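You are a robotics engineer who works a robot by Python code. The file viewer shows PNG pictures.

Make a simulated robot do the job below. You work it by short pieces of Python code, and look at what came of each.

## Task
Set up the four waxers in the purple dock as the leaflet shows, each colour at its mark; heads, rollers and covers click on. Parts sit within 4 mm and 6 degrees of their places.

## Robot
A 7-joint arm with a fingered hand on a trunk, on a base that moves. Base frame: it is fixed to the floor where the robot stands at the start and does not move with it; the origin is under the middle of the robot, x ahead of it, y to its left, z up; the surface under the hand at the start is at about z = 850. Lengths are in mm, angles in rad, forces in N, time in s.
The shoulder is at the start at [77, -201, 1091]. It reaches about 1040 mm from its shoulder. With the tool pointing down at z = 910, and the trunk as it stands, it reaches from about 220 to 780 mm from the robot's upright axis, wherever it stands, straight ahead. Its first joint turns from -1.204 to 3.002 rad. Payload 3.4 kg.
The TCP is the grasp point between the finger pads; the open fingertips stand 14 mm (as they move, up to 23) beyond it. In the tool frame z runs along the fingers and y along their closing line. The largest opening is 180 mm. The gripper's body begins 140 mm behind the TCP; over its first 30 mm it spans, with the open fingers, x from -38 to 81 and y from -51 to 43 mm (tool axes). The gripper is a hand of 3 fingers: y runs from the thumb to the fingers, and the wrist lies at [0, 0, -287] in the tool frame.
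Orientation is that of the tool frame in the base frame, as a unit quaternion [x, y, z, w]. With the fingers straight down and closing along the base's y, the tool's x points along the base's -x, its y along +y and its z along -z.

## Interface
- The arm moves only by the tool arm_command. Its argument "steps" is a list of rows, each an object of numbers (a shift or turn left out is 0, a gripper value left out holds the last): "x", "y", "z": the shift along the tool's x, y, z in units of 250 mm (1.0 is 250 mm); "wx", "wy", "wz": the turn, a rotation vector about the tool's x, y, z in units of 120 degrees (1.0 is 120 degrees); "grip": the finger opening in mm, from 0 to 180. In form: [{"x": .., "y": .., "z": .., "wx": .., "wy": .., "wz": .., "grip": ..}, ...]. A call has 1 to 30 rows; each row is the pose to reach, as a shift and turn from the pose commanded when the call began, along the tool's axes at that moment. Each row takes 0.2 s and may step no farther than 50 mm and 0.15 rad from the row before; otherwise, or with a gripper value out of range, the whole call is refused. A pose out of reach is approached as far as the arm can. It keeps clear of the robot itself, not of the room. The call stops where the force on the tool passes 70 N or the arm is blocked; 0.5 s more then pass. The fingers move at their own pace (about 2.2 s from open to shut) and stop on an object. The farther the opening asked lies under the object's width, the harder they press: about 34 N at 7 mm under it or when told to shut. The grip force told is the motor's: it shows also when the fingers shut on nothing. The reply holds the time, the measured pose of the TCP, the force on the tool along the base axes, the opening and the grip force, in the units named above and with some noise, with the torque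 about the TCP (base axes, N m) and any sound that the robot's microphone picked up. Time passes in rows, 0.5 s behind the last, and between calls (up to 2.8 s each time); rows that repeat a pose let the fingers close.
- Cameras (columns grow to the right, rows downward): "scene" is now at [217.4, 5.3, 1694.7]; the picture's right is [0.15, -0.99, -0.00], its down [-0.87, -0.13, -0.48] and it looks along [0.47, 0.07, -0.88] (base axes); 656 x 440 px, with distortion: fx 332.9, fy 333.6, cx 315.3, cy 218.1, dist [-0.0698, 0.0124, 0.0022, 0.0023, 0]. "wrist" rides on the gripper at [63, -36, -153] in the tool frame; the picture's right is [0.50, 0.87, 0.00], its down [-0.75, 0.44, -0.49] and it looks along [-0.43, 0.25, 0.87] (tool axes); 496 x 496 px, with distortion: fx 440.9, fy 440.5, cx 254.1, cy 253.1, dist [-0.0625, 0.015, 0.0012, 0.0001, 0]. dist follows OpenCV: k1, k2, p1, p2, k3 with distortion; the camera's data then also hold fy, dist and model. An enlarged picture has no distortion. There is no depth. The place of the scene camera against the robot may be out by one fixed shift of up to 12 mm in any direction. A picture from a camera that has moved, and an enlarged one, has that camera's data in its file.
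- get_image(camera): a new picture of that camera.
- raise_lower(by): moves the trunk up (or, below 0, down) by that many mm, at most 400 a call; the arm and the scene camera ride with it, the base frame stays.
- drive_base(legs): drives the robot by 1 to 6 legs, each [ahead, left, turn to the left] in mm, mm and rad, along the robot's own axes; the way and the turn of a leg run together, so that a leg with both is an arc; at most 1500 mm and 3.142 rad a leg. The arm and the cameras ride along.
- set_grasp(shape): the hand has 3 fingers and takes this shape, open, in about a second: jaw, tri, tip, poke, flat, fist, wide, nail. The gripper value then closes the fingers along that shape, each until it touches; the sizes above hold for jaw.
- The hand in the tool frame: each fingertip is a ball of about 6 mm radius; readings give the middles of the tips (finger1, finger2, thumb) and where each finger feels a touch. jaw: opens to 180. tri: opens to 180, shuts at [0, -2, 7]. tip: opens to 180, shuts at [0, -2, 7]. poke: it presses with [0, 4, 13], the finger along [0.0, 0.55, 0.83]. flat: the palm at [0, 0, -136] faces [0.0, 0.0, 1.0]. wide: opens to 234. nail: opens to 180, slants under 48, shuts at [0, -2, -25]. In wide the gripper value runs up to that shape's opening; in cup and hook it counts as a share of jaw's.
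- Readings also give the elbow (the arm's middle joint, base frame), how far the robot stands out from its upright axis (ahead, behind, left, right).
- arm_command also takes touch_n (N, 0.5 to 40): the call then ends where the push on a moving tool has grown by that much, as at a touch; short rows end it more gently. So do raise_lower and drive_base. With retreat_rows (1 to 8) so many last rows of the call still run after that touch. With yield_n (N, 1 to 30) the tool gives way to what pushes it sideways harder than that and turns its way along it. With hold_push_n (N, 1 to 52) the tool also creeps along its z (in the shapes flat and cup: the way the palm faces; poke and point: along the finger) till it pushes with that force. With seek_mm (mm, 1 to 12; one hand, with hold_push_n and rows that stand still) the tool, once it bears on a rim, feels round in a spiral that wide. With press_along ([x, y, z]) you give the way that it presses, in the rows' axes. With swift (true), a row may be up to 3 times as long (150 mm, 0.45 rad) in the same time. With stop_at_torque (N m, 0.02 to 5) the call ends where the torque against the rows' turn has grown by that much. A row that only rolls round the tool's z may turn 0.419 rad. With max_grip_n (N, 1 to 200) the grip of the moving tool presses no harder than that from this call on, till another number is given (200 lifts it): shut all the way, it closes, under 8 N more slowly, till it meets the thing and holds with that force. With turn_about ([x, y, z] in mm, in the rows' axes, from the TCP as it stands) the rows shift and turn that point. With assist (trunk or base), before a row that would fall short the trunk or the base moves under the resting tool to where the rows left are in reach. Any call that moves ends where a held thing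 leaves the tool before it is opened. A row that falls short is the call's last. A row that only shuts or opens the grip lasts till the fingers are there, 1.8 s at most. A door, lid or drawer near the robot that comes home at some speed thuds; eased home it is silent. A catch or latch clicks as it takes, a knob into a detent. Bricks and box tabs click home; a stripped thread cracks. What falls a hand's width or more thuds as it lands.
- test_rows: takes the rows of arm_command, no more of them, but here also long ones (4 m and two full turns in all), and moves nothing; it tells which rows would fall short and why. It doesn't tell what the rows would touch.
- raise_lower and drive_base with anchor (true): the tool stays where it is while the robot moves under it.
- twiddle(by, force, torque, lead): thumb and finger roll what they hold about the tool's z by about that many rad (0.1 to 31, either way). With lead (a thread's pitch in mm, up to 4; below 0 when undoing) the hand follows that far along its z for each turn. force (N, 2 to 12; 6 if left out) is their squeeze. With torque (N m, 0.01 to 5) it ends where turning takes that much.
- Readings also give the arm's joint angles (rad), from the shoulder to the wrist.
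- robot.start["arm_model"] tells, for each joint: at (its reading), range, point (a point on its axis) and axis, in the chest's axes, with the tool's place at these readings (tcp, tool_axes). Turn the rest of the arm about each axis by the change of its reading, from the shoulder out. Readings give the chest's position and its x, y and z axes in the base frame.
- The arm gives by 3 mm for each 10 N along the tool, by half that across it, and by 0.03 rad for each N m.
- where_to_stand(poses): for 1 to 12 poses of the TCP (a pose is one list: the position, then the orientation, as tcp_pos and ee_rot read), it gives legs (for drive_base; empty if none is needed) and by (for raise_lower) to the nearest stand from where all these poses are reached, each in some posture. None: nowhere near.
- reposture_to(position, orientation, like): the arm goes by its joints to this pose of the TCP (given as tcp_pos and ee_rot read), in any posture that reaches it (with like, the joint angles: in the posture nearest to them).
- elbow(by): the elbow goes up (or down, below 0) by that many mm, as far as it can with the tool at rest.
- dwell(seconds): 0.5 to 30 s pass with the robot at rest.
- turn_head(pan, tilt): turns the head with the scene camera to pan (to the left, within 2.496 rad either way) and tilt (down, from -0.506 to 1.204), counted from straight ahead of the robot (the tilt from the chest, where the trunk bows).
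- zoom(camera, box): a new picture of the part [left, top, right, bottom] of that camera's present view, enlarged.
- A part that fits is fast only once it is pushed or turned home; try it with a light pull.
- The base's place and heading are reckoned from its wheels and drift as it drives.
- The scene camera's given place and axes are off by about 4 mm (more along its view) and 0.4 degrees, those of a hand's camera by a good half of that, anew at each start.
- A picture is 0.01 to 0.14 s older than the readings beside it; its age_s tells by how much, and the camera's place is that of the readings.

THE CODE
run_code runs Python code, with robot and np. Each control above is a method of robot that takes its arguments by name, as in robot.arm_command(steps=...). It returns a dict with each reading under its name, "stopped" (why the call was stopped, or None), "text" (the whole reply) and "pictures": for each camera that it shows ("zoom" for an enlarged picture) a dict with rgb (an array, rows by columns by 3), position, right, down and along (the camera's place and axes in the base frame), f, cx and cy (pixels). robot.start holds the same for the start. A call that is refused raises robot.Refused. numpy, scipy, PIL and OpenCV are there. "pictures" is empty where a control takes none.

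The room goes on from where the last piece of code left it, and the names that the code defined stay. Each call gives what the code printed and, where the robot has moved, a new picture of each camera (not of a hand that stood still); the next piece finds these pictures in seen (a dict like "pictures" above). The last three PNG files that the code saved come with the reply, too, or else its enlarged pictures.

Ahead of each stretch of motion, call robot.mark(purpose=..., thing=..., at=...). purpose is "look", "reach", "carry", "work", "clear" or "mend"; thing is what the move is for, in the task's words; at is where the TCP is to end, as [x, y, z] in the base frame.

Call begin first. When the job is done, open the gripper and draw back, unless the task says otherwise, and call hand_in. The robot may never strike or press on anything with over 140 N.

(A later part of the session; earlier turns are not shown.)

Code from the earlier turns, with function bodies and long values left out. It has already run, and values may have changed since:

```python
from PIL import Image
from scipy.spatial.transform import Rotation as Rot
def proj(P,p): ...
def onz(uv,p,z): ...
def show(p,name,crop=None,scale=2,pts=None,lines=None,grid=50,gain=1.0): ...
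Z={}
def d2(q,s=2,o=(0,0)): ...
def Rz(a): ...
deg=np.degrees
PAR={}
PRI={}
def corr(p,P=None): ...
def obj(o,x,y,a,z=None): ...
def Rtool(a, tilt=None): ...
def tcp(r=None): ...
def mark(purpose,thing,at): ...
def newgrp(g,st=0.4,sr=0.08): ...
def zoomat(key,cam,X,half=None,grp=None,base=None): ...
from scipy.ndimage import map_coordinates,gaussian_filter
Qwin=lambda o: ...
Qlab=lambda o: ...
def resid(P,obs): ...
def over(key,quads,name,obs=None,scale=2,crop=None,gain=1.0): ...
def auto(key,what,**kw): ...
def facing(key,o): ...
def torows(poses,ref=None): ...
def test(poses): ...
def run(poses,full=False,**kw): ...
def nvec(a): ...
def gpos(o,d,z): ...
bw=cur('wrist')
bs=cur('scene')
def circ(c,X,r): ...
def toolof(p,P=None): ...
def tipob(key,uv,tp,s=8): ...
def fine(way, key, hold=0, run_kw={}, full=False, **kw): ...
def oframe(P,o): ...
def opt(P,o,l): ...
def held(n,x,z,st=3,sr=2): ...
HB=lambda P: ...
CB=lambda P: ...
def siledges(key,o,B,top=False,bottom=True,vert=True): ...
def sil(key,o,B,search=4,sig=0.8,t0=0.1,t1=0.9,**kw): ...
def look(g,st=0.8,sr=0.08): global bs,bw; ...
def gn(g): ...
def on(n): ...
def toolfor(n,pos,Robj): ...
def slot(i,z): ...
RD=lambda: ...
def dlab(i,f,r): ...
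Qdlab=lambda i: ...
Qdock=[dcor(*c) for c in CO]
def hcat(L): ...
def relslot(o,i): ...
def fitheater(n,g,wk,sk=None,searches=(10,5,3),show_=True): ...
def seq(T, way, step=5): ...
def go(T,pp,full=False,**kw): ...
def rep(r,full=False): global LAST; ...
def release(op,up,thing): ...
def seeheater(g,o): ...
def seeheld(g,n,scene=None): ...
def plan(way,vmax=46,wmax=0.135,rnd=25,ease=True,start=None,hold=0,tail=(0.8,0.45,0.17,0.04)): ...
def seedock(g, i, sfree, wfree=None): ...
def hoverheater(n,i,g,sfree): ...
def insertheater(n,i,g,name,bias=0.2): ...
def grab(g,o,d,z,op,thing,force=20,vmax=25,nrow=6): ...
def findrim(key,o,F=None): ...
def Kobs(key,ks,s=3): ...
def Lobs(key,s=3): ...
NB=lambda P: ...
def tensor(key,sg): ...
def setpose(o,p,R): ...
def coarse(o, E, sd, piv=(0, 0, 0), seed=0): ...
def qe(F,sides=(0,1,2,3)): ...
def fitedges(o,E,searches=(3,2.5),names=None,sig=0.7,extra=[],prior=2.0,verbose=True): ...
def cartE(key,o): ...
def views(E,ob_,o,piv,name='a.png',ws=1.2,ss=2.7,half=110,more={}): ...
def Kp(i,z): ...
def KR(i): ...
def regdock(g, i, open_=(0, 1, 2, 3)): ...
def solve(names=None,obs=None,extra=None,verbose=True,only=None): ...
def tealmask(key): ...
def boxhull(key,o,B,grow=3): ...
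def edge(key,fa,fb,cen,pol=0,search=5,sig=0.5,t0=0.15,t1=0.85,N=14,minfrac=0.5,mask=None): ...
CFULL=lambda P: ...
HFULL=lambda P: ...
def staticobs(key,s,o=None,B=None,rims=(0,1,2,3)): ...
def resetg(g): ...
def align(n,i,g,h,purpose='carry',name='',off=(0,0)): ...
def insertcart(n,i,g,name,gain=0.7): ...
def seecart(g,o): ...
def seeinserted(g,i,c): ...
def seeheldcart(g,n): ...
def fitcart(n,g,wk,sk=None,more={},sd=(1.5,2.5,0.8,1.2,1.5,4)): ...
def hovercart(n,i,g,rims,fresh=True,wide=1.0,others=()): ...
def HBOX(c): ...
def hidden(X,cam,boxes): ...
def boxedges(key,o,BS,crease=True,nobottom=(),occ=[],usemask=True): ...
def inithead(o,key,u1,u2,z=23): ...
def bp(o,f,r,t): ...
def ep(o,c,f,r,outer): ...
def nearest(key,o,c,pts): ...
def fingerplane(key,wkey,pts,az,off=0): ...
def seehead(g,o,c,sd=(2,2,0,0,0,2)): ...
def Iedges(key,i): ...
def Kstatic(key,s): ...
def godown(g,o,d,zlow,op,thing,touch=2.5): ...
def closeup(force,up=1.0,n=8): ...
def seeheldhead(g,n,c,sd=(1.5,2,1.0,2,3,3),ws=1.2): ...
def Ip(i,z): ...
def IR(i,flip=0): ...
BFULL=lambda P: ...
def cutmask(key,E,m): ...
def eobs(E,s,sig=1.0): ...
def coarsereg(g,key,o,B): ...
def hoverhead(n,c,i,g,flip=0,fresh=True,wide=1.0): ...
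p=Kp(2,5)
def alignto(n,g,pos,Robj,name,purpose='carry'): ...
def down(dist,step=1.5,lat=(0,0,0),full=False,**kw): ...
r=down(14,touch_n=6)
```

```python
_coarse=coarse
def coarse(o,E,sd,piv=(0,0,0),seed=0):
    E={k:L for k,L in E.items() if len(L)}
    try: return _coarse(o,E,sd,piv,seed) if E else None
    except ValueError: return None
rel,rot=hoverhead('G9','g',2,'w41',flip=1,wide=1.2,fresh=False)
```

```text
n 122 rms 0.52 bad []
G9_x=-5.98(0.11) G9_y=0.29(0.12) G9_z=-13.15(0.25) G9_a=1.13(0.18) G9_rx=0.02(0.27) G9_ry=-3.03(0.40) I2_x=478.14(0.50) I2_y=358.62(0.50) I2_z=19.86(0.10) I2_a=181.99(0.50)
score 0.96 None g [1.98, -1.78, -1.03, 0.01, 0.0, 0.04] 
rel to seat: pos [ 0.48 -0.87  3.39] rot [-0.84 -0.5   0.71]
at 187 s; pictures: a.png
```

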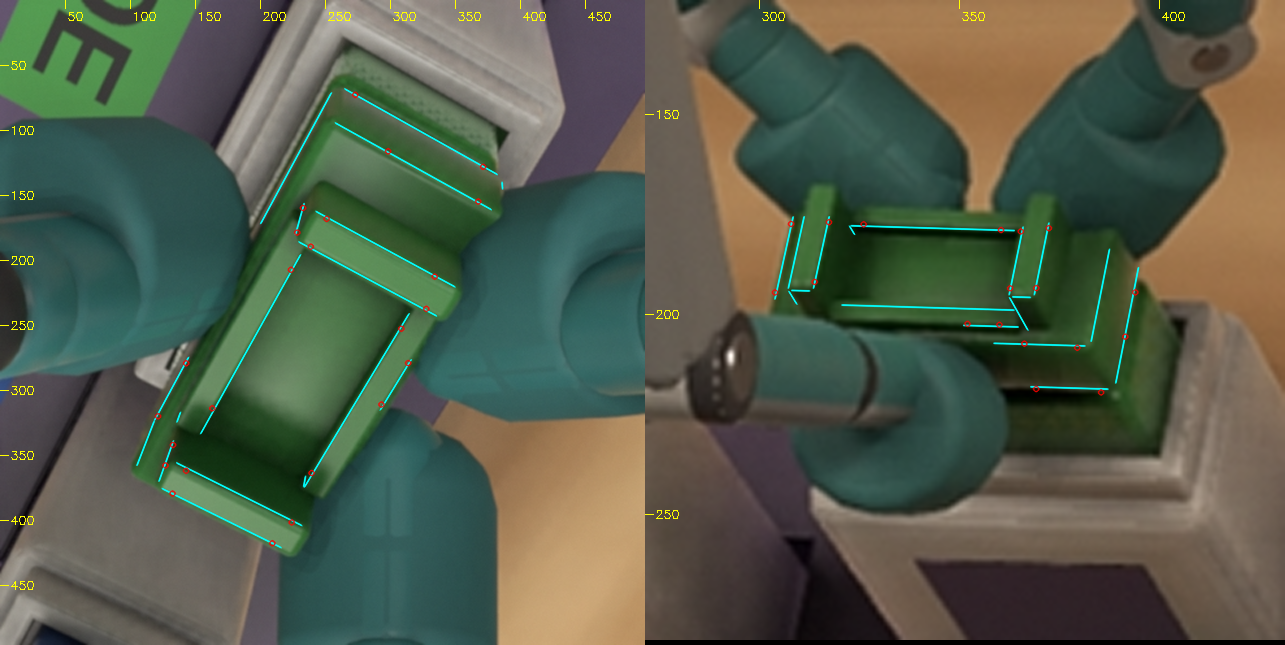

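```python
mark('work','click the green head onto the cartridge',tcp()[0]-[0,0,4])
T=tcp(); pp=[(T[0],T[1],None)]*2+seq(T,[(T[0]-[0,0,14],None,1.4)])
r=go(T,pp,full=True,touch_n=18,max_grip_n=18)
rel,rot=hoverhead('G9','g',2,'w42',flip=1,wide=1.8)
```

```text
time_s: 189.7
tcp_pos: [483.3, 360.8, 1001.5]
ee_rot: [0.695, 0.719, -0.016, -0.026]
force: [1.8, -1.3, 16.4]
ft_torque: [-0.05, 0.02, 0.0]
grip_width: 23.5
gripper_force: 17.8
shape: jaw
fingertips: [[3.0, 7.2, 3.8], [-6.5, 6.9, 3.5], [0.0, -19.3, 5.9]]
touch: [[2.9, 4.0, 7.7], [-6.1, 2.8, 7.0], [-0.1, -16.8, 6.8]]
joint angles: [1.34, 0.873, -1.286, 1.346, -1.686, 1.627, -1.676]
elbow: [504.9, 1.9, 1269.2]
joints allow a turn about the tool's z of: [4.712, -1.222]
trunk travel left (down, up): [-430.0, 112.0]
robot x, y, heading: [-49.6, -9.3, 1.053]
stands out: [667.0, 287.0, 262.0, 558.0]
chest position: [-45.5, -11.6, 1323.8]
chest axes: [[0.4957, 0.8684, -0.0087], [-0.8684, 0.4958, 0.0046], [0.0083, 0.0053, 1.0]]
head pan, tilt: [-0.979, 1.07]
heard: snap
   err [1.2 0.4 9.2]
cam-derived tcp [ 483.3   361.14 1001.82] yaw 2.02 lean [-3.47  0.79] minus reading [0.   0.34 0.32]
n 136 rms 0.77 bad [(42, 'Sw42', 3.3), (43, 'Sw42', 3.1)]
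G9_x=-7.55(0.08) G9_y=-0.31(0.12) G9_z=-11.16(0.24) G9_a=-1.01(0.13) G9_rx=-0.88(0.27) G9_ry=-2.11(0.25) I2_x=478.14(0.50) I2_y=358.62(0.50) I2_z=19.86(0.10) I2_a=181.99(0.50)
score 0.93 None g [1.78, -1.8, -0.73, 0.04, 0.01, 0.05] 
rel to seat: pos [ 1.22 -0.48 -0.15] rot [-0.06 -1.35 -0.95]
at 190 s; pictures: scene, wrist, a.png
```

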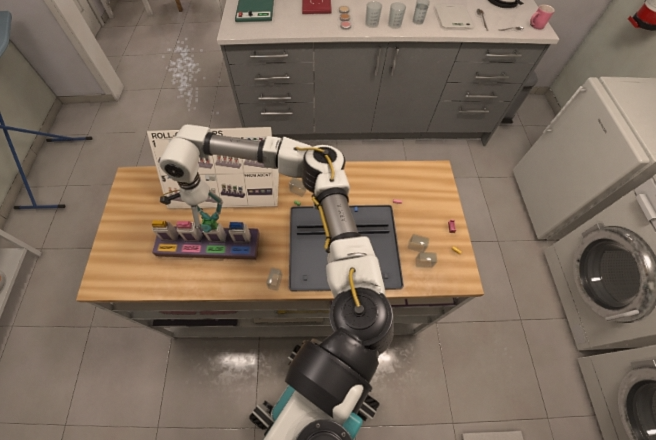

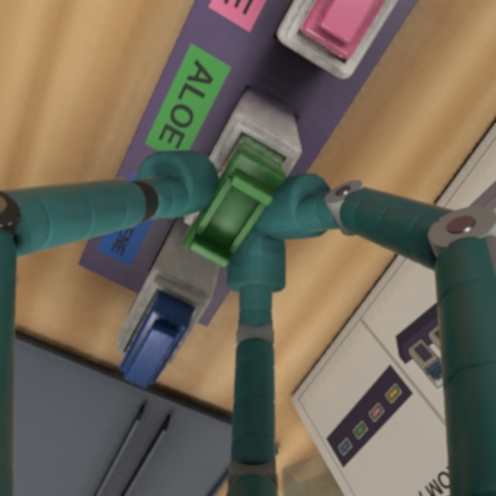

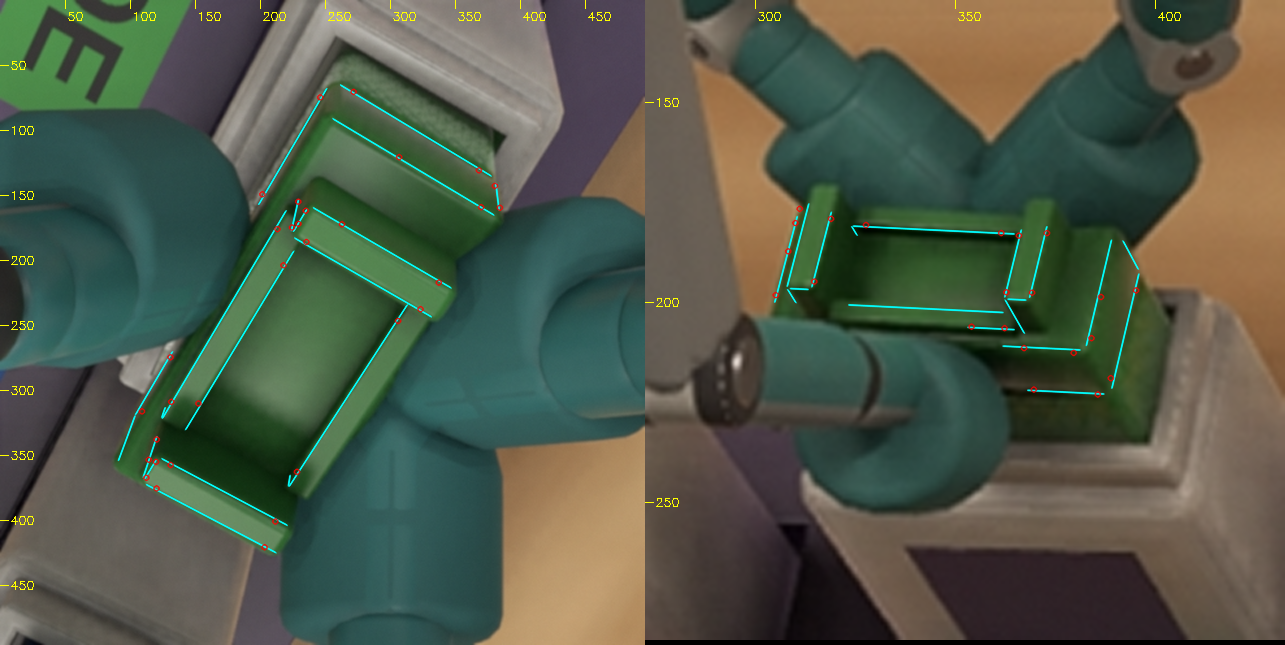

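```python
def lift(dist,step=3,hold=2,**kw):
    T=tcp(); pp=seq(T,[(T[0]+[0,0,dist],None,step)]); return go(T,pp+[pp[-1]]*hold,**kw)
mark('work','light pull on the green head',tcp()[0]+[0,0,5])
r=lift(11)
look('w43'); zoomat('S43','scene',Kp(2,125),27,None,bs)
Image.fromarray(hcat([show(Z['S43'],None,scale=1,gain=1.3)])).save('a.png')
```

```text
t 191.5 p [ 482.8  361.5 1003.6] yaw 2.05 lean [-3.41  0.59] F [0.2, 0.7, -0.9] T [-0.01, -0.04, 0.01] grip 22.3 18.4 stop  {'mean force': [0.09, -0.11, -1.24], 'touch': [[1.9, 4.6, 6.4], [-4.1, 5.1, 5.0], [-0.3, -16.0, 6.2]]}
   tips [[2.3, 7.3, 5.2], [-5.4, 8.1, 5.0], [-0.3, -18.1, 6.1]] q [ 1.35  0.88 -1.29  1.36 -1.68  1.64 -1.67]
   err [-0.5  0.7 -8.9]
cam-derived tcp [ 482.66  359.87 1002.5 ] yaw 2.01 lean [-3.53  0.4 ] minus reading [-0.14 -1.63 -1.1 ]
at 191 s; pictures: scene, wrist, a.png
```

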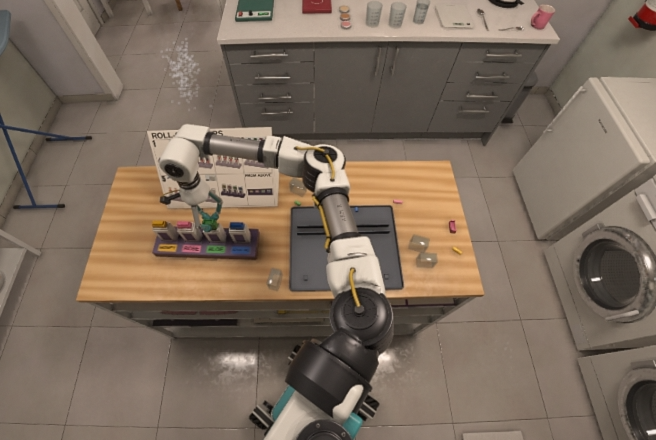

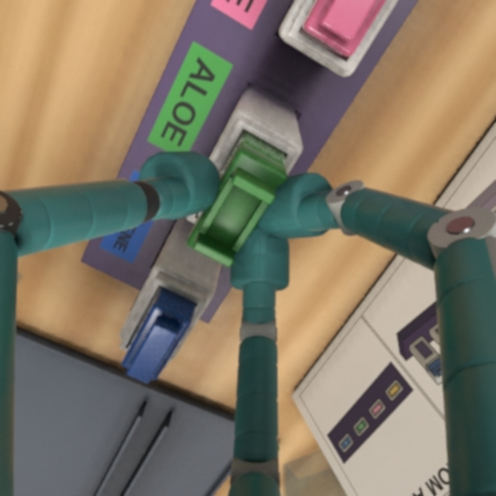

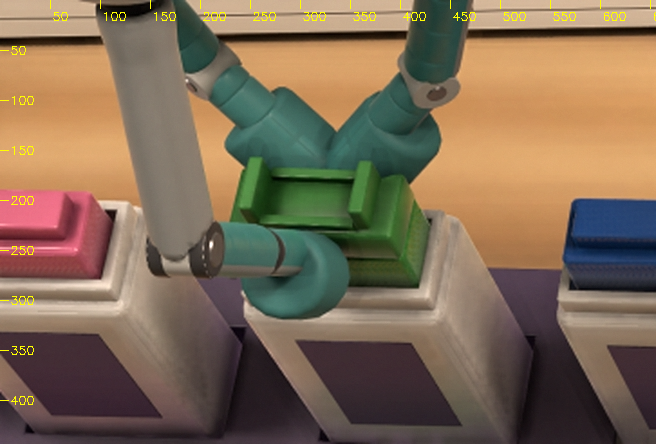

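```python
def seehead(g,o,c,sd=(2.5,2.5,0,0,0,2)):
    look(g); k=g+'_B'; zoomat(k,'wrist',opt(PAR,o,[0,0,12]),70,g,bw); mk=lambda:{k:boxedges(k,o,HBOX(c),usemask='all')}
    print('score',coarse(o,mk(),sd)); E=mk(); PRI['g%s_tz'%g]=(0,1.5)
    ob_=fitedges(o,E,searches=(4,3),names=[n for n in on(o) if n[-1]!='z']+['g%s_tz'%g],sig=1.0); print('tz',PAR['g%s_tz'%g]); views(E,ob_,o,[0,0,10],ws=1.0)
p0,R0=tcp()
release(46,35,'green head on its cartridge')
PAR['Bb_a']=220.9
g=gpos('Bb',5.5,910); mark('reach','blue head',gpos('Bb',5.5,866))
r=run(plan([(p0+[0,0,34],None,46),(p0+[15,-30,48],Rtool(352),46),([600,90,1030],285,46),(g+[-6,8,35],224,46),(g,220.9,46)],rnd=35))
seehead('w44','Bb','b')
```

```text
t 193.0 p [ 482.6  361.  1002.9] yaw 2.05 lean [-3.41  0.59] F [0.5, 1.3, -0.2] T [0.01, 0.0, 0.02] grip 46.3 0.1 stop  {'mean force': [0.1, 0.05, -0.26]}
   tips [[25.4, 15.2, 7.0], [-25.5, 14.7, 7.0], [0.0, -29.5, 6.9]] q [ 1.35  0.88 -1.28  1.36 -1.68  1.64 -1.67]
t 198.0 p [707.8 -34.6 910.5] yaw 220.56 lean [-0.06  0.15] F [-1.5, -0.3, 0.2] T [-0.02, 0.02, -0.01] grip 46.3 0.1 stop  
   tips [[25.4, 15.2, 7.0], [-25.5, 14.7, 7.0], [0.0, -29.5, 6.9]] q [ 1.    1.64 -1.39  1.33 -1.44  1.2   0.01]
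   err [-0.14 -0.62  0.5 ] [ 0.15  0.06 -0.34]
cam-derived tcp [708.94 -34.1  910.41] yaw 220.57 lean [0.23 0.18] minus reading [ 1.14  0.5  -0.09]
score 0.91
n 44 rms 1.35 bad []
Bb_x=712.30(0.13) Bb_y=-28.40(0.06) Bb_a=220.92(0.15)
tz -0.20015530677904786
at 198 s; pictures: scene, wrist, a.png
```

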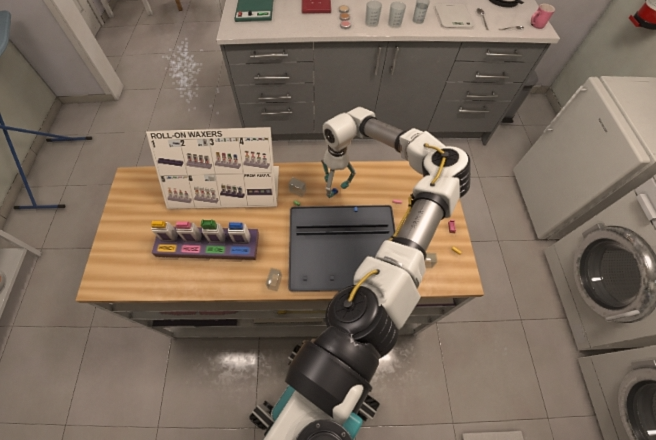

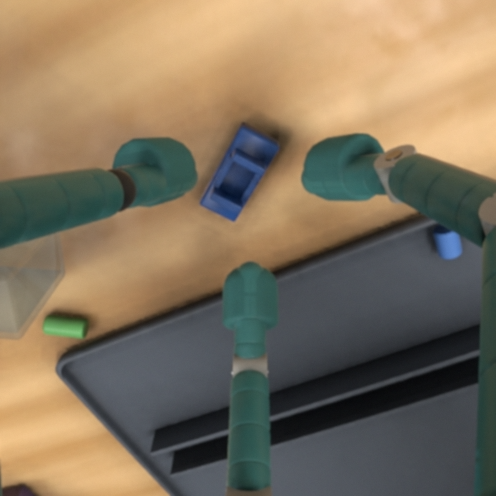

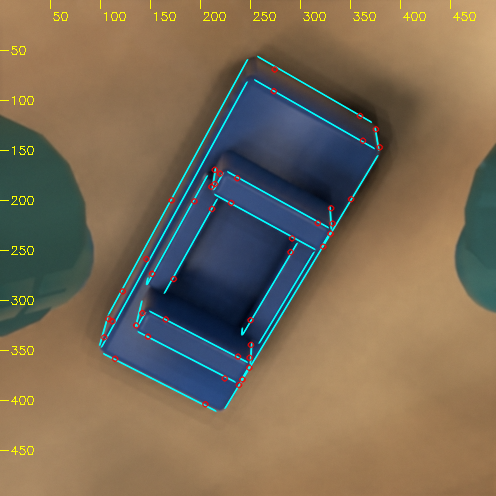

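```python
zoomat('w44_rg','wrist',(658,92,858),41,'w44',bw); zoomat('w44_rb','wrist',(646,-128,860),41,'w44',bw)
r=godown('w44','Bb',6.0,862.5,46,'blue head')
mark('work','grip the blue head',tcp()[0])
if tcp()[0][2]<868.5:
    r=closeup(7)
    held('G10',-6,-13.5); PAR['G10_ry']=-3; seeheldhead('w45','G10','b',ws=1.0)
```

```text
t 200.9 p [707.3 -32.5 864.6] yaw 221.07 lean [-0.06  0.15] F [0.1, -0.5, 0.6] T [-0.05, 0.01, 0.0] grip 46.6 0.1 stop  {'touch': [[26.6, 14.1, 14.7], [-24.5, 15.4, 15.7], None]}
   tips [[25.4, 15.2, 7.0], [-25.5, 14.7, 7.0], [0.0, -29.5, 6.9]] q [ 0.94  1.59 -1.43  1.28 -1.41  1.1  -0.01]
   err [0.67 0.33 1.81]
t 203.2 p [707.3 -32.6 864.4] yaw 221.07 lean [0.09 0.21] F [-0.1, 0.5, 1.3] T [-0.02, 0.0, 0.0] grip 23.4 6.8 stop  {'mean force': [0.12, 0.26, 1.06], 'touch': [[11.6, 5.8, 6.5], [-12.2, 5.4, 7.6], [-0.5, -15.2, 7.9]]}
   tips [[11.9, 8.6, 6.2], [-11.9, 9.5, 6.3], [-0.3, -19.1, 6.9]] q [ 0.94  1.59 -1.43  1.28 -1.41  1.09 -0.01]
cam-derived tcp [707.32 -32.39 864.69] yaw 221.09 lean [0.04 0.08] minus reading [0.02 0.21 0.29]
score 0.93 0.93
n 40 rms 1.13 bad []
G10_x=-5.41(0.08) G10_y=-0.83(0.14) G10_z=-12.06(0.27) G10_a=-0.25(0.15) G10_rx=-0.27(0.24) G10_ry=-1.99(0.22)
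at 203 s; pictures: scene, wrist, a.png
```

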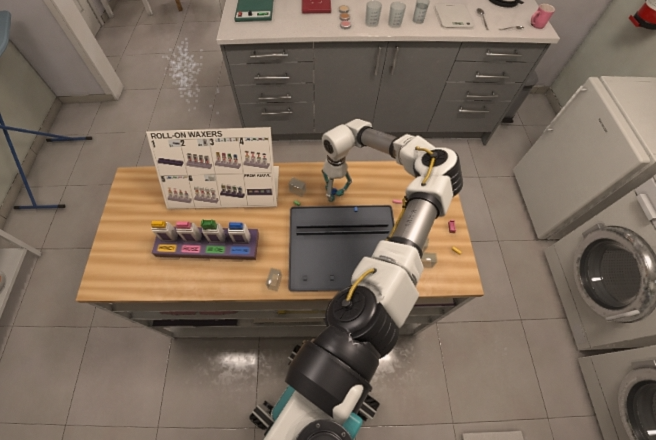

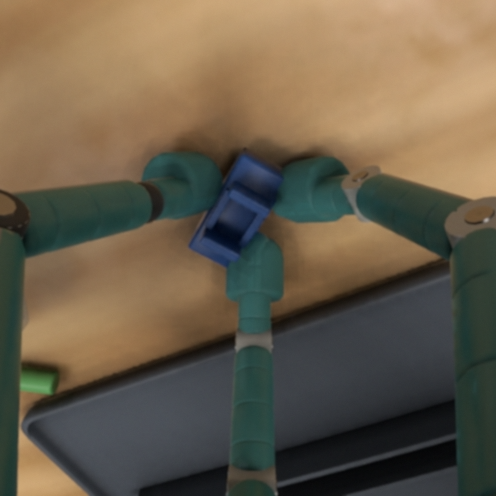

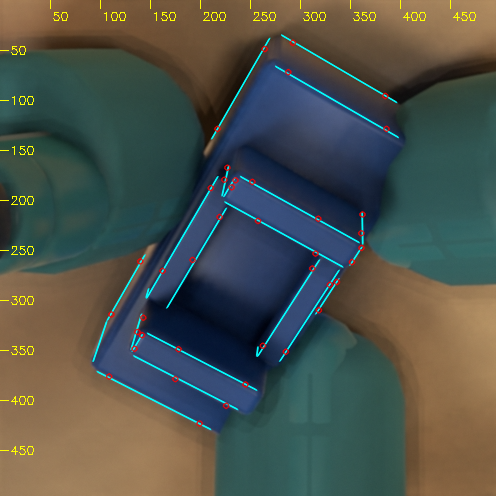

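```python
PAR['G10_z']-=0.8
p0,R0=tcp(); ph,Rh=toolfor('G10',Ip(3,PAR['cHt']+10),IR(3))
mark('carry','blue head onto the blue cartridge',ph-[0,0,16])
r=run(plan([(p0+[0,0,45],None),(p0+[-50,45,130],None),(ph+[30,-45,24],Rh),(ph+[2,-3,11],Rh),(ph,Rh)],rnd=35))
rel,rot=hoverhead('G10','b',3,'w46')
```

```text
t 206.4 p [ 475.8  271.3 1017.3] yaw 183.25 lean [ 1.71 -0.36] F [0.5, -0.8, 0.3] T [-0.03, 0.02, -0.01] grip 24.1 7.0 stop  {'touch': [[11.8, 3.6, 5.9], [-13.1, 4.3, 6.3], [0.4, -15.6, 6.7]]}
   tips [[11.9, 8.6, 6.2], [-13.3, 7.4, 6.2], [-0.3, -19.1, 6.9]] q [ 1.33  1.09 -1.27  1.69 -1.71  1.67  1.58]
   err [-0.57 -0.32 -2.64] [-0.2   0.29  0.05]
cam-derived tcp [ 477.    271.29 1019.09] yaw 183.14 lean [ 1.86 -0.39] minus reading [ 1.2  -0.01  1.79]
n 130 rms 0.87 bad []
G10_x=-6.51(0.07) G10_y=-1.12(0.13) G10_z=-12.73(0.26) G10_a=-0.60(0.14) G10_rx=-0.44(0.25) G10_ry=-0.72(0.23) I3_x=482.68(0.22) I3_y=272.17(0.15) I3_z=20.00(0.10) I3_a=182.87(0.42)
score 0.94 0.96 g [-1.5, 0.18, -0.65, -0.03, 0.0, 0.01] 
rel to seat: pos [ 0.32 -0.63 15.23] rot [ 0.07  1.11 -0.33]
at 206 s; pictures: scene, wrist, a.png
```

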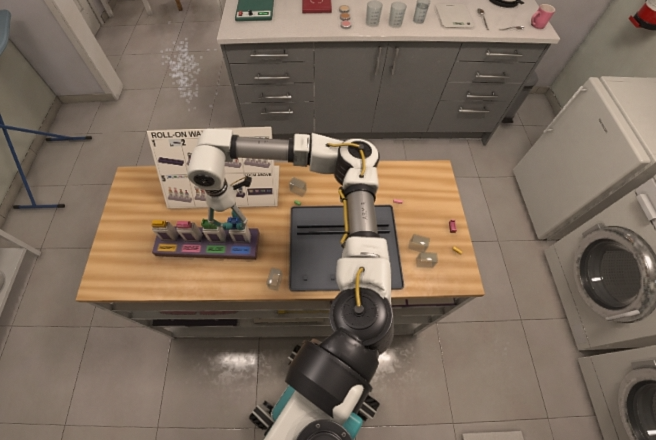

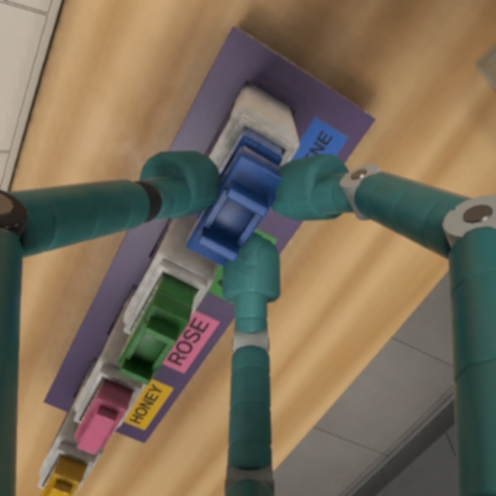

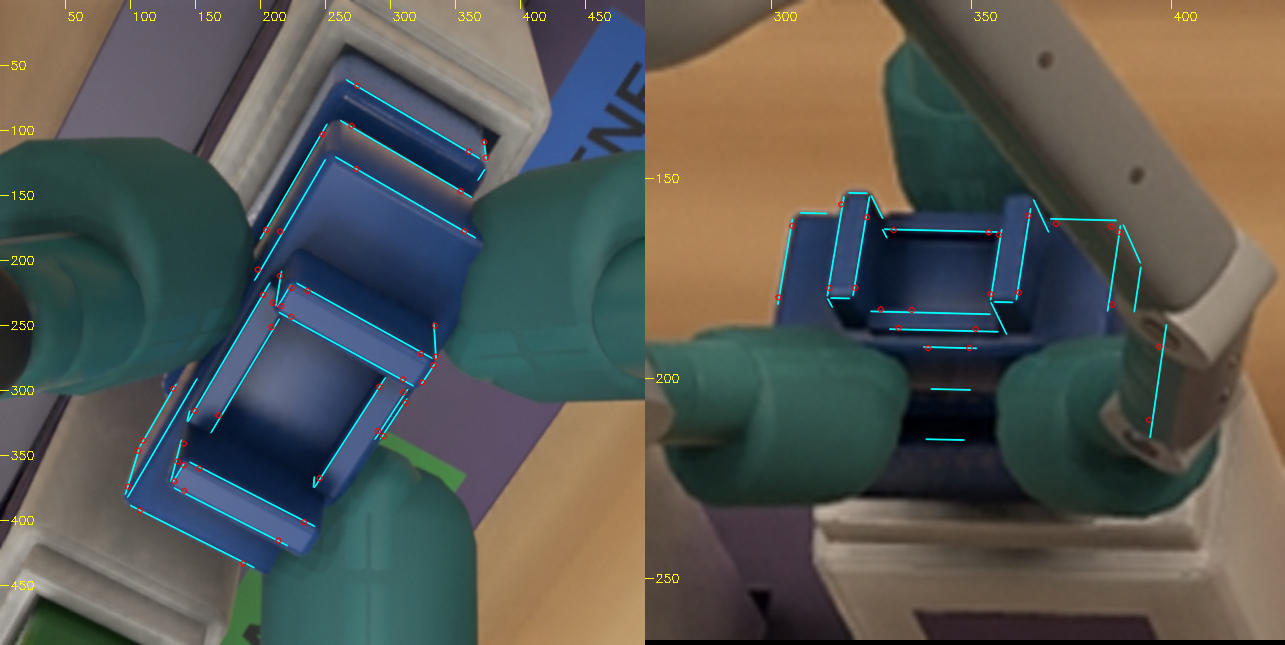

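```python
def sethead(n,c,i,g,name,flip=0):
    T=toolof(Z[g]); p,R=oframe(PAR,n+'@'+g); h=(p-Ip(i,PAR['cH']))[2]
    a,Ra=toolfor(n,Ip(i,PAR['cH']+min(h-0.5,10.5)),IR(i,flip)); b,_=toolfor(n,Ip(i,PAR['cH']-3),IR(i,flip))
    mark('carry',name,b+[0,0,3])
    return go(T,seq(T,[(a,Ra,2),(b,Ra,1.7)]),touch_n=5)
def presshome(name,dist=14,grip=18):
    mark('work','click '+name,tcp()[0]-[0,0,4])
    T=tcp(); pp=[(T[0],T[1],None)]*1+seq(T,[(T[0]-[0,0,dist],None,1.5)])
    return go(T,pp,touch_n=19,max_grip_n=grip)
def pulltest(name,dist):
    mark('work','light pull on '+name,tcp()[0]+[0,0,3]); return lift(dist,step=3.5,hold=2)
r=sethead('G10','b',3,'w46','blue head onto the blue cartridge')
rel,rot=hoverhead('G10','b',3,'w47',wide=1.0)
if rel[2]<4.8 and np.abs(rot).max()<4:
    z0=tcp()[0][2]; r=presshome('the blue head onto its cartridge')
    if 'snap' in str(r.get('heard')):
        r=pulltest('the blue head',(14-(z0-tcp()[0][2]) if not r['stopped'] else 4)+3)
```

```text
t 208.9 p [ 475.6  271.5 1007.2] yaw 183.65 lean [ 0.98 -0.29] F [-1.0, -0.4, 0.6] T [0.05, 0.03, 0.01] grip 24.2 7.3 stop stopped in row 10: the force on the tool changed by as much as was asked; the commanded pose now lies on the r {'touch': [[12.0, 4.8, 5.7], [-12.8, 5.1, 6.9], [-0.2, -16.5, 7.1]]}
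   tips [[11.9, 8.6, 6.2], [-13.3, 7.4, 6.2], [-0.3, -19.1, 6.9]] q [ 1.31  1.09 -1.27  1.68 -1.71  1.65  1.55]
   err [-0.8   0.85  8.  ]
cam-derived tcp [ 477.88  271.89 1007.63] yaw 183.64 lean [ 1.15 -0.37] minus reading [2.28 0.39 0.43]
n 116 rms 0.94 bad [(26, 'w47_G', 3.1)]
G10_x=-6.60(0.07) G10_y=-1.41(0.14) G10_z=-12.51(0.28) G10_a=-0.49(0.14) G10_rx=-2.48(0.26) G10_ry=0.02(0.24) I3_x=482.47(0.50) I3_y=272.57(0.50) I3_z=20.00(0.10) I3_a=182.86(0.50)
score 0.94 0.99 g [-1.44, -1.21, -0.18, -0.02, -0.0, -0.01] 
rel to seat: pos [-0.71  0.23  4.4 ] rot [-2.04  1.13  0.29]
t 211.3 p [ 474.3  271.4 1002.2] yaw 183.73 lean [ 1.05 -0.05] F [-0.7, -0.5, 15.2] T [0.0, -0.02, -0.01] grip 26.0 17.8 stop  {'touch': [[9.4, 2.6, 6.6], [-10.7, 4.1, 8.3], [0.2, -16.7, 6.8]], 'heard': 'snap'}
   tips [[10.3, 7.3, 5.4], [-9.6, 6.2, 5.1], [0.4, -19.6, 6.6]] q [ 1.3   1.09 -1.27  1.68 -1.72  1.64  1.55]
   err [-1.3 -0.1  9. ]
t 212.7 p [ 476.3  272.  1005.5] yaw 183.73 lean [ 0.5  -0.47] F [-0.5, 0.8, -0.5] T [-0.02, -0.02, 0.0] grip 25.2 18.3 stop  {'mean force': [-0.46, -0.06, -1.42], 'touch': [[10.3, 3.0, 7.6], [-11.6, 2.6, 8.5], [-0.5, -17.3, 5.5]]}
   tips [[9.8, 6.9, 5.0], [-9.6, 6.2, 5.1], [-1.0, -20.1, 6.9]] q [ 1.31  1.09 -1.27  1.67 -1.71  1.65  1.55]
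   err [ 2.   0.6 -8.7]
at 213 s; pictures: scene, wrist, a.png
```

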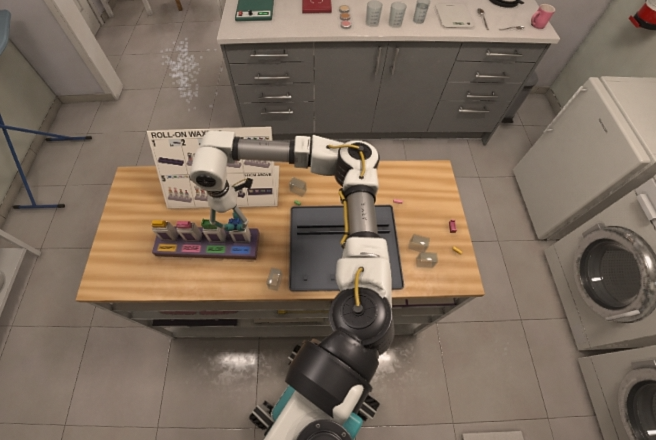

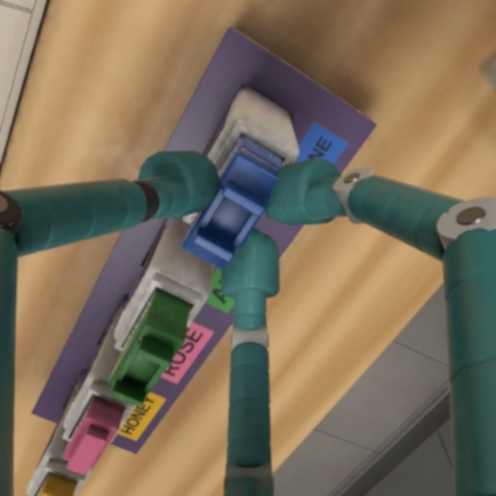

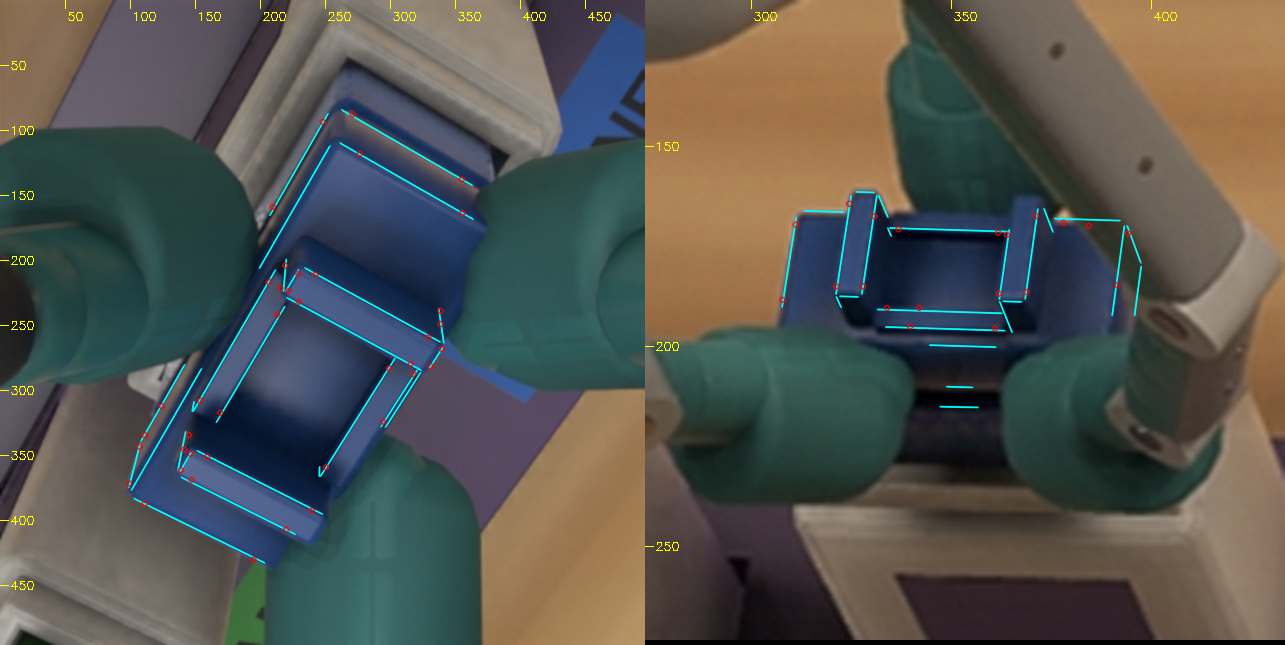

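```python
show(Z['s_hy'],'a.png',crop=(220,120,440,320),scale=4,gain=1.6)
print([k for k in Z if Z[k]['cam']=='w' and (lambda uv:(uv>10).all() and (uv<486).all())(proj([390,-165,865],corr(Z[k]))[0])])
zoomat('S48_hy','scene',(390,-150,860),36); show(Z['S48_hy'],'b.png',scale=1.5,gain=1.6)
```

```text
['w3_full', 'w27']
at 213 s; pictures: a.png, b.png
```

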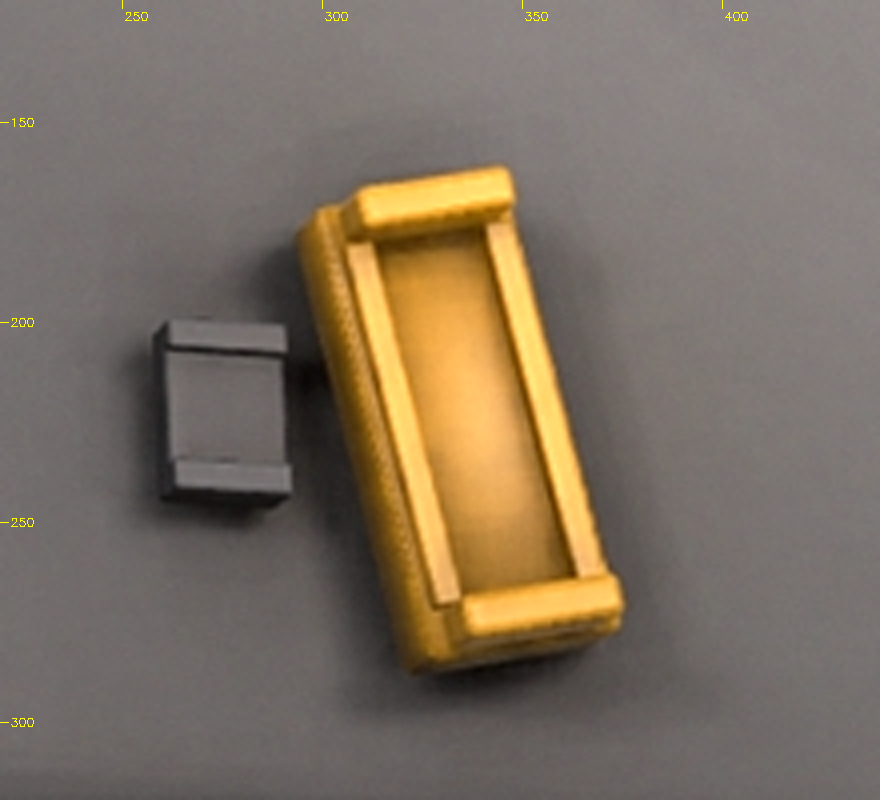

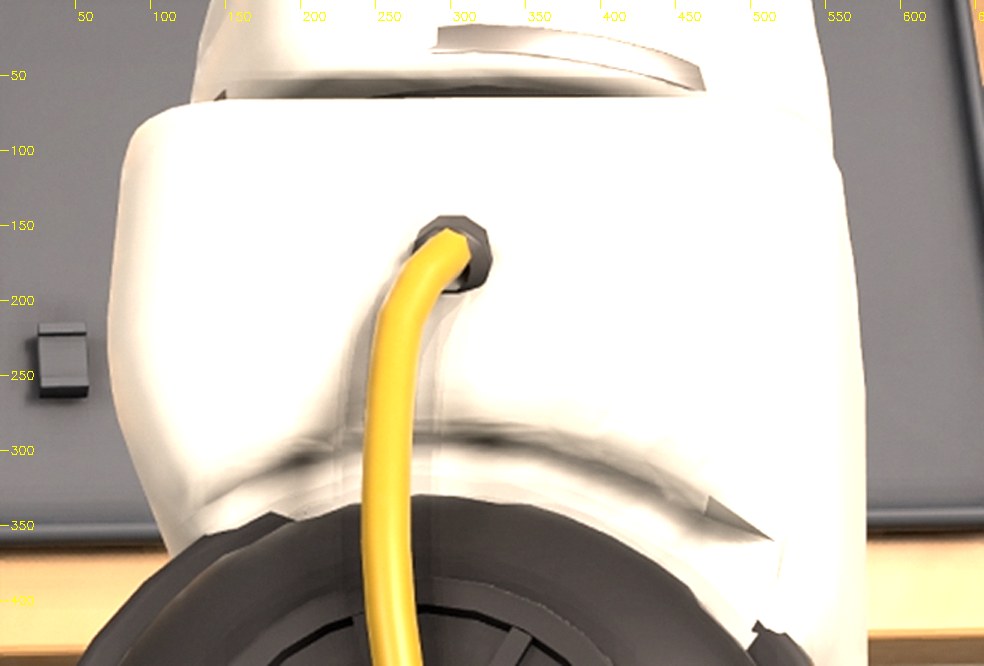

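```python
PAR['Ly']=PAR['Lp']
D4=lambda q:d2(q,4,(220,120))
c=corr(Z['s_hy']); A,B=onz([D4((437,190)),D4((542,605))],c,PAR['zt']+4.5+22.6); m=(A+B)/2; d=B-A
obj('By',m[0],m[1],(deg(np.arctan2(d[1],d[0]))-90)%360,4.5); PRI['By_z']=(4.5,0.3)
E={'s_hy':boxedges('s_hy','By',HBOX('y'),usemask=False)}; print(coarse('By',E,[1,1,0,0,0,1]))
E={'s_hy':boxedges('s_hy','By',HBOX('y'),usemask=False)}; ob_=fitedges('By',E,names=['By_x','By_y','By_a'])
p,R=oframe(PAR,'By')
for h in (4,6,8,10):
    top=onz([D4(q) for q in [(169,320),(286,326),(291,492),(177,487)]],c,p[2]+h); bot=onz([D4(q) for q in [(153,333),(162,499),(272,505)]],c,p[2])
    print(h,'top',((top-p)@R)[:,:2].round(1).tolist(),'bot',((bot-p)@R)[:,:2].round(1).tolist())
print(R)
Image.fromarray(hcat([over('s_hy',E['s_hy'],None,None,scale=2.5,crop=(220,120,440,320)),show(Z['w3_full'],None,crop=(290,190,370,270),scale=6,gain=2,grid=10),show(Z['w27'],None,crop=(250,395,360,490),scale=5,gain=2,grid=10)])).save('a.png')
```

```text
0.92
n 24 rms 0.81 bad []
By_x=385.38(0.09) By_y=-158.19(0.08) By_a=107.64(0.33)
4 top [[25.2, -14.6], [13.6, -12.3], [17.2, 3.4], [28.5, 1.3]] bot [[26.2, -14.2], [29.3, 1.6], [18.5, 3.9]]
6 top [[25.6, -14.4], [14.0, -12.0], [17.7, 3.7], [28.9, 1.5]] bot [[26.2, -14.2], [29.3, 1.6], [18.5, 3.9]]
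8 top [[26.1, -14.1], [14.5, -11.7], [18.2, 3.9], [29.4, 1.8]] bot [[26.2, -14.2], [29.3, 1.6], [18.5, 3.9]]
10 top [[26.5, -13.8], [15.0, -11.4], [18.7, 4.2], [29.8, 2.0]] bot [[26.2, -14.2], [29.3, 1.6], [18.5, 3.9]]
[[-0.3  -0.95  0.  ]
 [ 0.95 -0.3   0.  ]
 [ 0.    0.    1.  ]]
at 213 s; pictures: a.png
```

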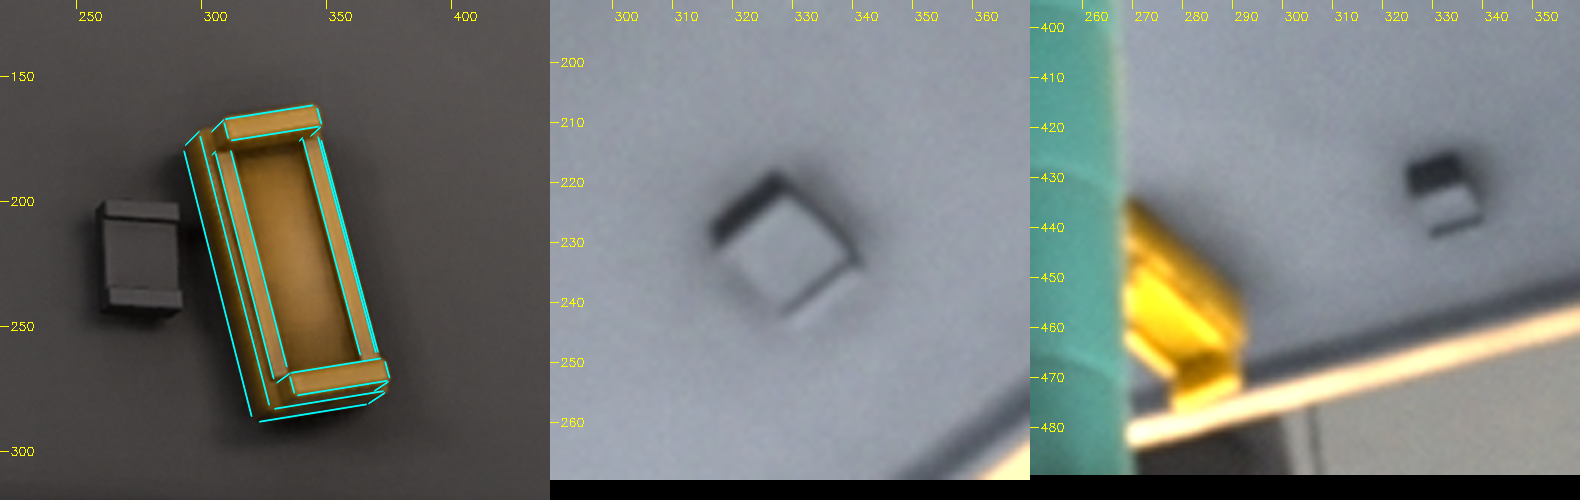

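```python
p0,R0=tcp()
release(46,35,'blue head on its cartridge')
g=gpos('By',6,915); mark('reach','yellow head on the tray',gpos('By',6,870))
r=run(plan([(p0+[0,0,32],None,46),(p0+[-5,-40,42],Rtool(178),46),(g+[15,60,60],115,44),(g+[1,4,22],PAR['By_a'],44),(g,None,44)],rnd=35))
seehead('w49','By','y')
```

```text
t 214.1 p [ 477.1  271.2 1005.5] yaw 183.73 lean [ 0.5  -0.47] F [0.2, -0.1, 0.2] T [-0.01, -0.07, -0.01] grip 46.4 0.0 stop  {'mean force': [-0.26, -0.23, -0.71]}
   tips [[25.3, 14.3, 7.8], [-25.0, 14.7, 7.0], [-0.5, -30.4, 6.1]] q [ 1.31  1.09 -1.27  1.67 -1.71  1.65  1.55]
t 218.2 p [ 382.2 -150.6  915.5] yaw 107.61 lean [0.32 0.17] F [-0.5, -0.2, 0.1] T [-0.01, -0.01, -0.03] grip 44.7 0.2 stop  
   tips [[25.3, 14.3, 7.8], [-24.9, 13.4, 7.0], [0.4, -27.7, 6.9]] q [ 1.15  2.29 -1.81  2.38 -1.81  0.97  2.45]
   err [-1.36  1.88  0.5 ] [ 0.17 -0.32 -0.04]
cam-derived tcp [ 382.87 -152.79  915.5 ] yaw 107.61 lean [0.33 0.02] minus reading [ 0.67 -2.19 -0.  ]
score 0.95
n 46 rms 1.05 bad []
By_x=385.64(0.08) By_y=-159.74(0.08) By_a=107.25(0.09)
tz 0.7464387897983236
at 218 s; pictures: scene, wrist, a.png
```

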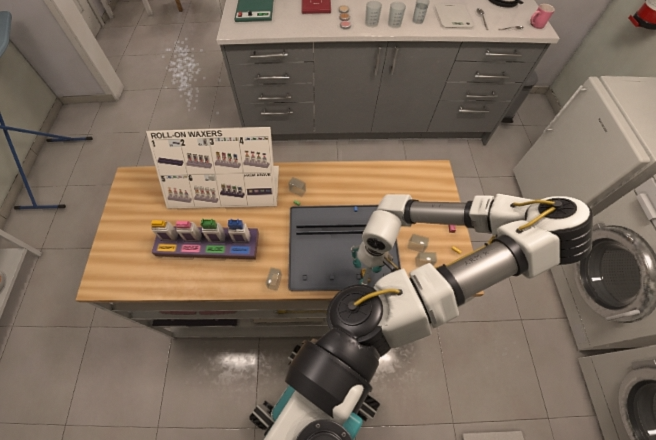

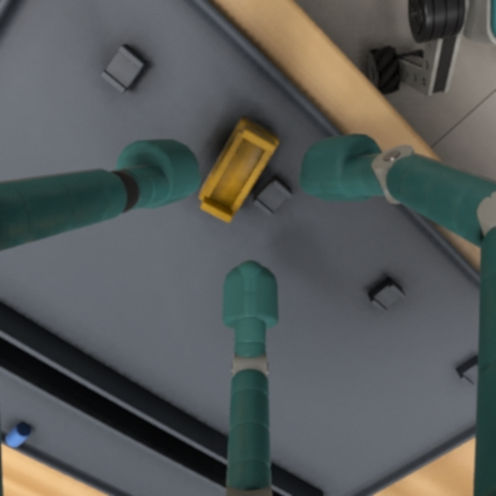

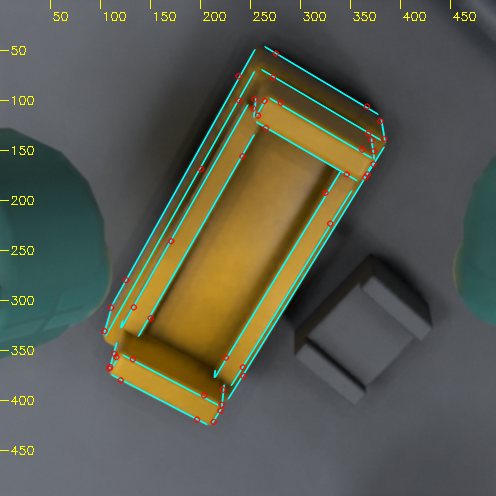

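```python
p,R=oframe(PAR,'By'); c=corr(Z['w49_B']); cw=corr(Z['w49'])
L=lambda X:((np.atleast_2d(X)-p)@R)[:,:2].round(1).tolist()
for h in (6,8,10): print(h,L(onz([(370,278),(432,328),(357,405),(297,355)],c,p[2]+h)),L(onz([(372,255),(429,305),(295,328)],c,p[2])))
print('rim',L(onz([(200,15),(325,135),(470,275)],cw,p[2])))
print('peg4',L(onz([(122,45),(147,65),(124,92),(102,75)],cw,p[2]+8)))
print('tcp',L(toolof(Z['w49'])[0]))
```

```text
6 [[19.1, 2.8], [30.7, 0.9], [27.7, -14.8], [16.2, -12.4]] [[18.9, 4.1], [30.0, 1.8], [15.1, -11.1]]
8 [[18.7, 3.4], [30.1, 1.5], [27.2, -14.0], [15.8, -11.7]] [[18.9, 4.1], [30.0, 1.8], [15.1, -11.1]]
10 [[18.2, 4.0], [29.5, 2.1], [26.7, -13.3], [15.3, -10.9]] [[18.9, 4.1], [30.0, 1.8], [15.1, -11.1]]
rim [[-46.5, 49.2], [29.0, 33.2], [147.0, 9.9]]
peg4 [[-69.3, 23.0], [-56.7, 20.9], [-61.0, 5.5], [-72.3, 7.4]]
tcp [[7.5, 0.6]]
at 218 s; pictures: none, as the robot has not moved
```

```python
T=toolof(Z['w49']); Rn=Rtool(PAR['By_a']); q=opt(PAR,'By',[7.5,-5,10.5]); mark('reach','yellow head on the tray',q+[0,0,3])
r=go(T,seq(T,[(np.r_[q[:2],T[0][2]-14],Rn,5,42),(q+[0,0,7],Rn,5,42),(q,Rn,2,42)]),touch_n=2.5)
print('height over tray',tcp()[0][2]-p[2])
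if tcp()[0][2]-p[2]<15.5:
    T=tcp(); up=np.array([0,0,1.5 if r['stopped'] else 2.5]); e=T[0]+up+R@[-21.5,5,0]
    mark('work','draw the yellow head clear of the cradle and grip it',e)
    pp=[(T[0]+up+(e-T[0]-up)*s,T[1],g_) for s,g_ in zip((0,0.12,0.3,0.5,0.7,0.88,1.0),(42,42,39,36,33,30,27))]
    r=go(T,pp,touch_n=6,max_grip_n=7)
    if not r['stopped']:
        r=closeup(7,up=0,n=6)
    held('G11',-6,-13.5); PAR['G11_ry']=-2; seeheldhead('w50','G11','y',sd=(1.5,3,1,2,3,5),ws=1.0)
```

```text
t 221.7 p [ 387.8 -149.3  869.7] yaw 107.25 lean [-0.13  0.1 ] F [0.1, 0.6, 1.2] T [0.04, -0.02, -0.03] grip 42.7 0.0 stop stopped in row 14: the force on the tool changed by as much as was asked; the commanded pose now lies on the r {'touch': [None, [-23.4, 12.8, 14.2], None]}
   tips [[24.0, 13.5, 6.8], [-24.4, 13.9, 7.5], [0.3, -27.5, 6.9]] q [ 1.18  2.18 -1.95  2.3  -1.91  0.9   2.52]
   err [ 0.28 -0.39  3.41]
height over tray 13.16607885061785
t 223.7 p [ 388.6 -172.8  870.1] yaw 107.25 lean [-0.13  0.1 ] F [-0.8, 1.2, -0.4] T [-0.01, -0.07, 0.0] grip 27.8 4.7 stop  {'touch': [[8.6, 2.1, 5.6], [-9.1, 6.5, 6.6], [1.0, -16.2, 5.9]]}
   tips [[9.8, 6.7, 5.1], [-12.0, 9.2, 5.6], [0.5, -21.3, 6.5]] q [ 1.15  2.23 -1.96  2.28 -1.88  0.85  2.44]
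   err [-0.8  -1.48 -1.1 ]
t 225.4 p [ 388.6 -172.6  870.1] yaw 107.25 lean [-0.13  0.1 ] F [0.2, 0.0, -0.1] T [0.02, 0.0, -0.01] grip 25.7 7.8 stop  {'mean force': [0.08, -0.11, -0.1], 'touch': [[10.8, 1.7, 6.0], [-7.1, 4.4, 6.9], [0.9, -15.7, 5.1]]}
   tips [[11.9, 6.0, 6.9], [-10.7, 5.9, 6.1], [0.3, -20.3, 6.1]] q [ 1.15  2.23 -1.96  2.28 -1.88  0.85  2.44]
cam-derived tcp [ 389.9  -172.93  868.84] yaw 107.22 lean [-0.25 -0.06] minus reading [ 1.3  -0.33 -1.26]
score 0.47 0.55
n 20 rms 1.0 bad []
G11_x=-7.70(0.17) G11_y=6.98(0.37) G11_z=-10.89(0.53) G11_a=20.06(0.15) G11_rx=-2.52(1.21) G11_ry=-0.74(0.63)
at 225 s; pictures: scene, wrist, a.png
```

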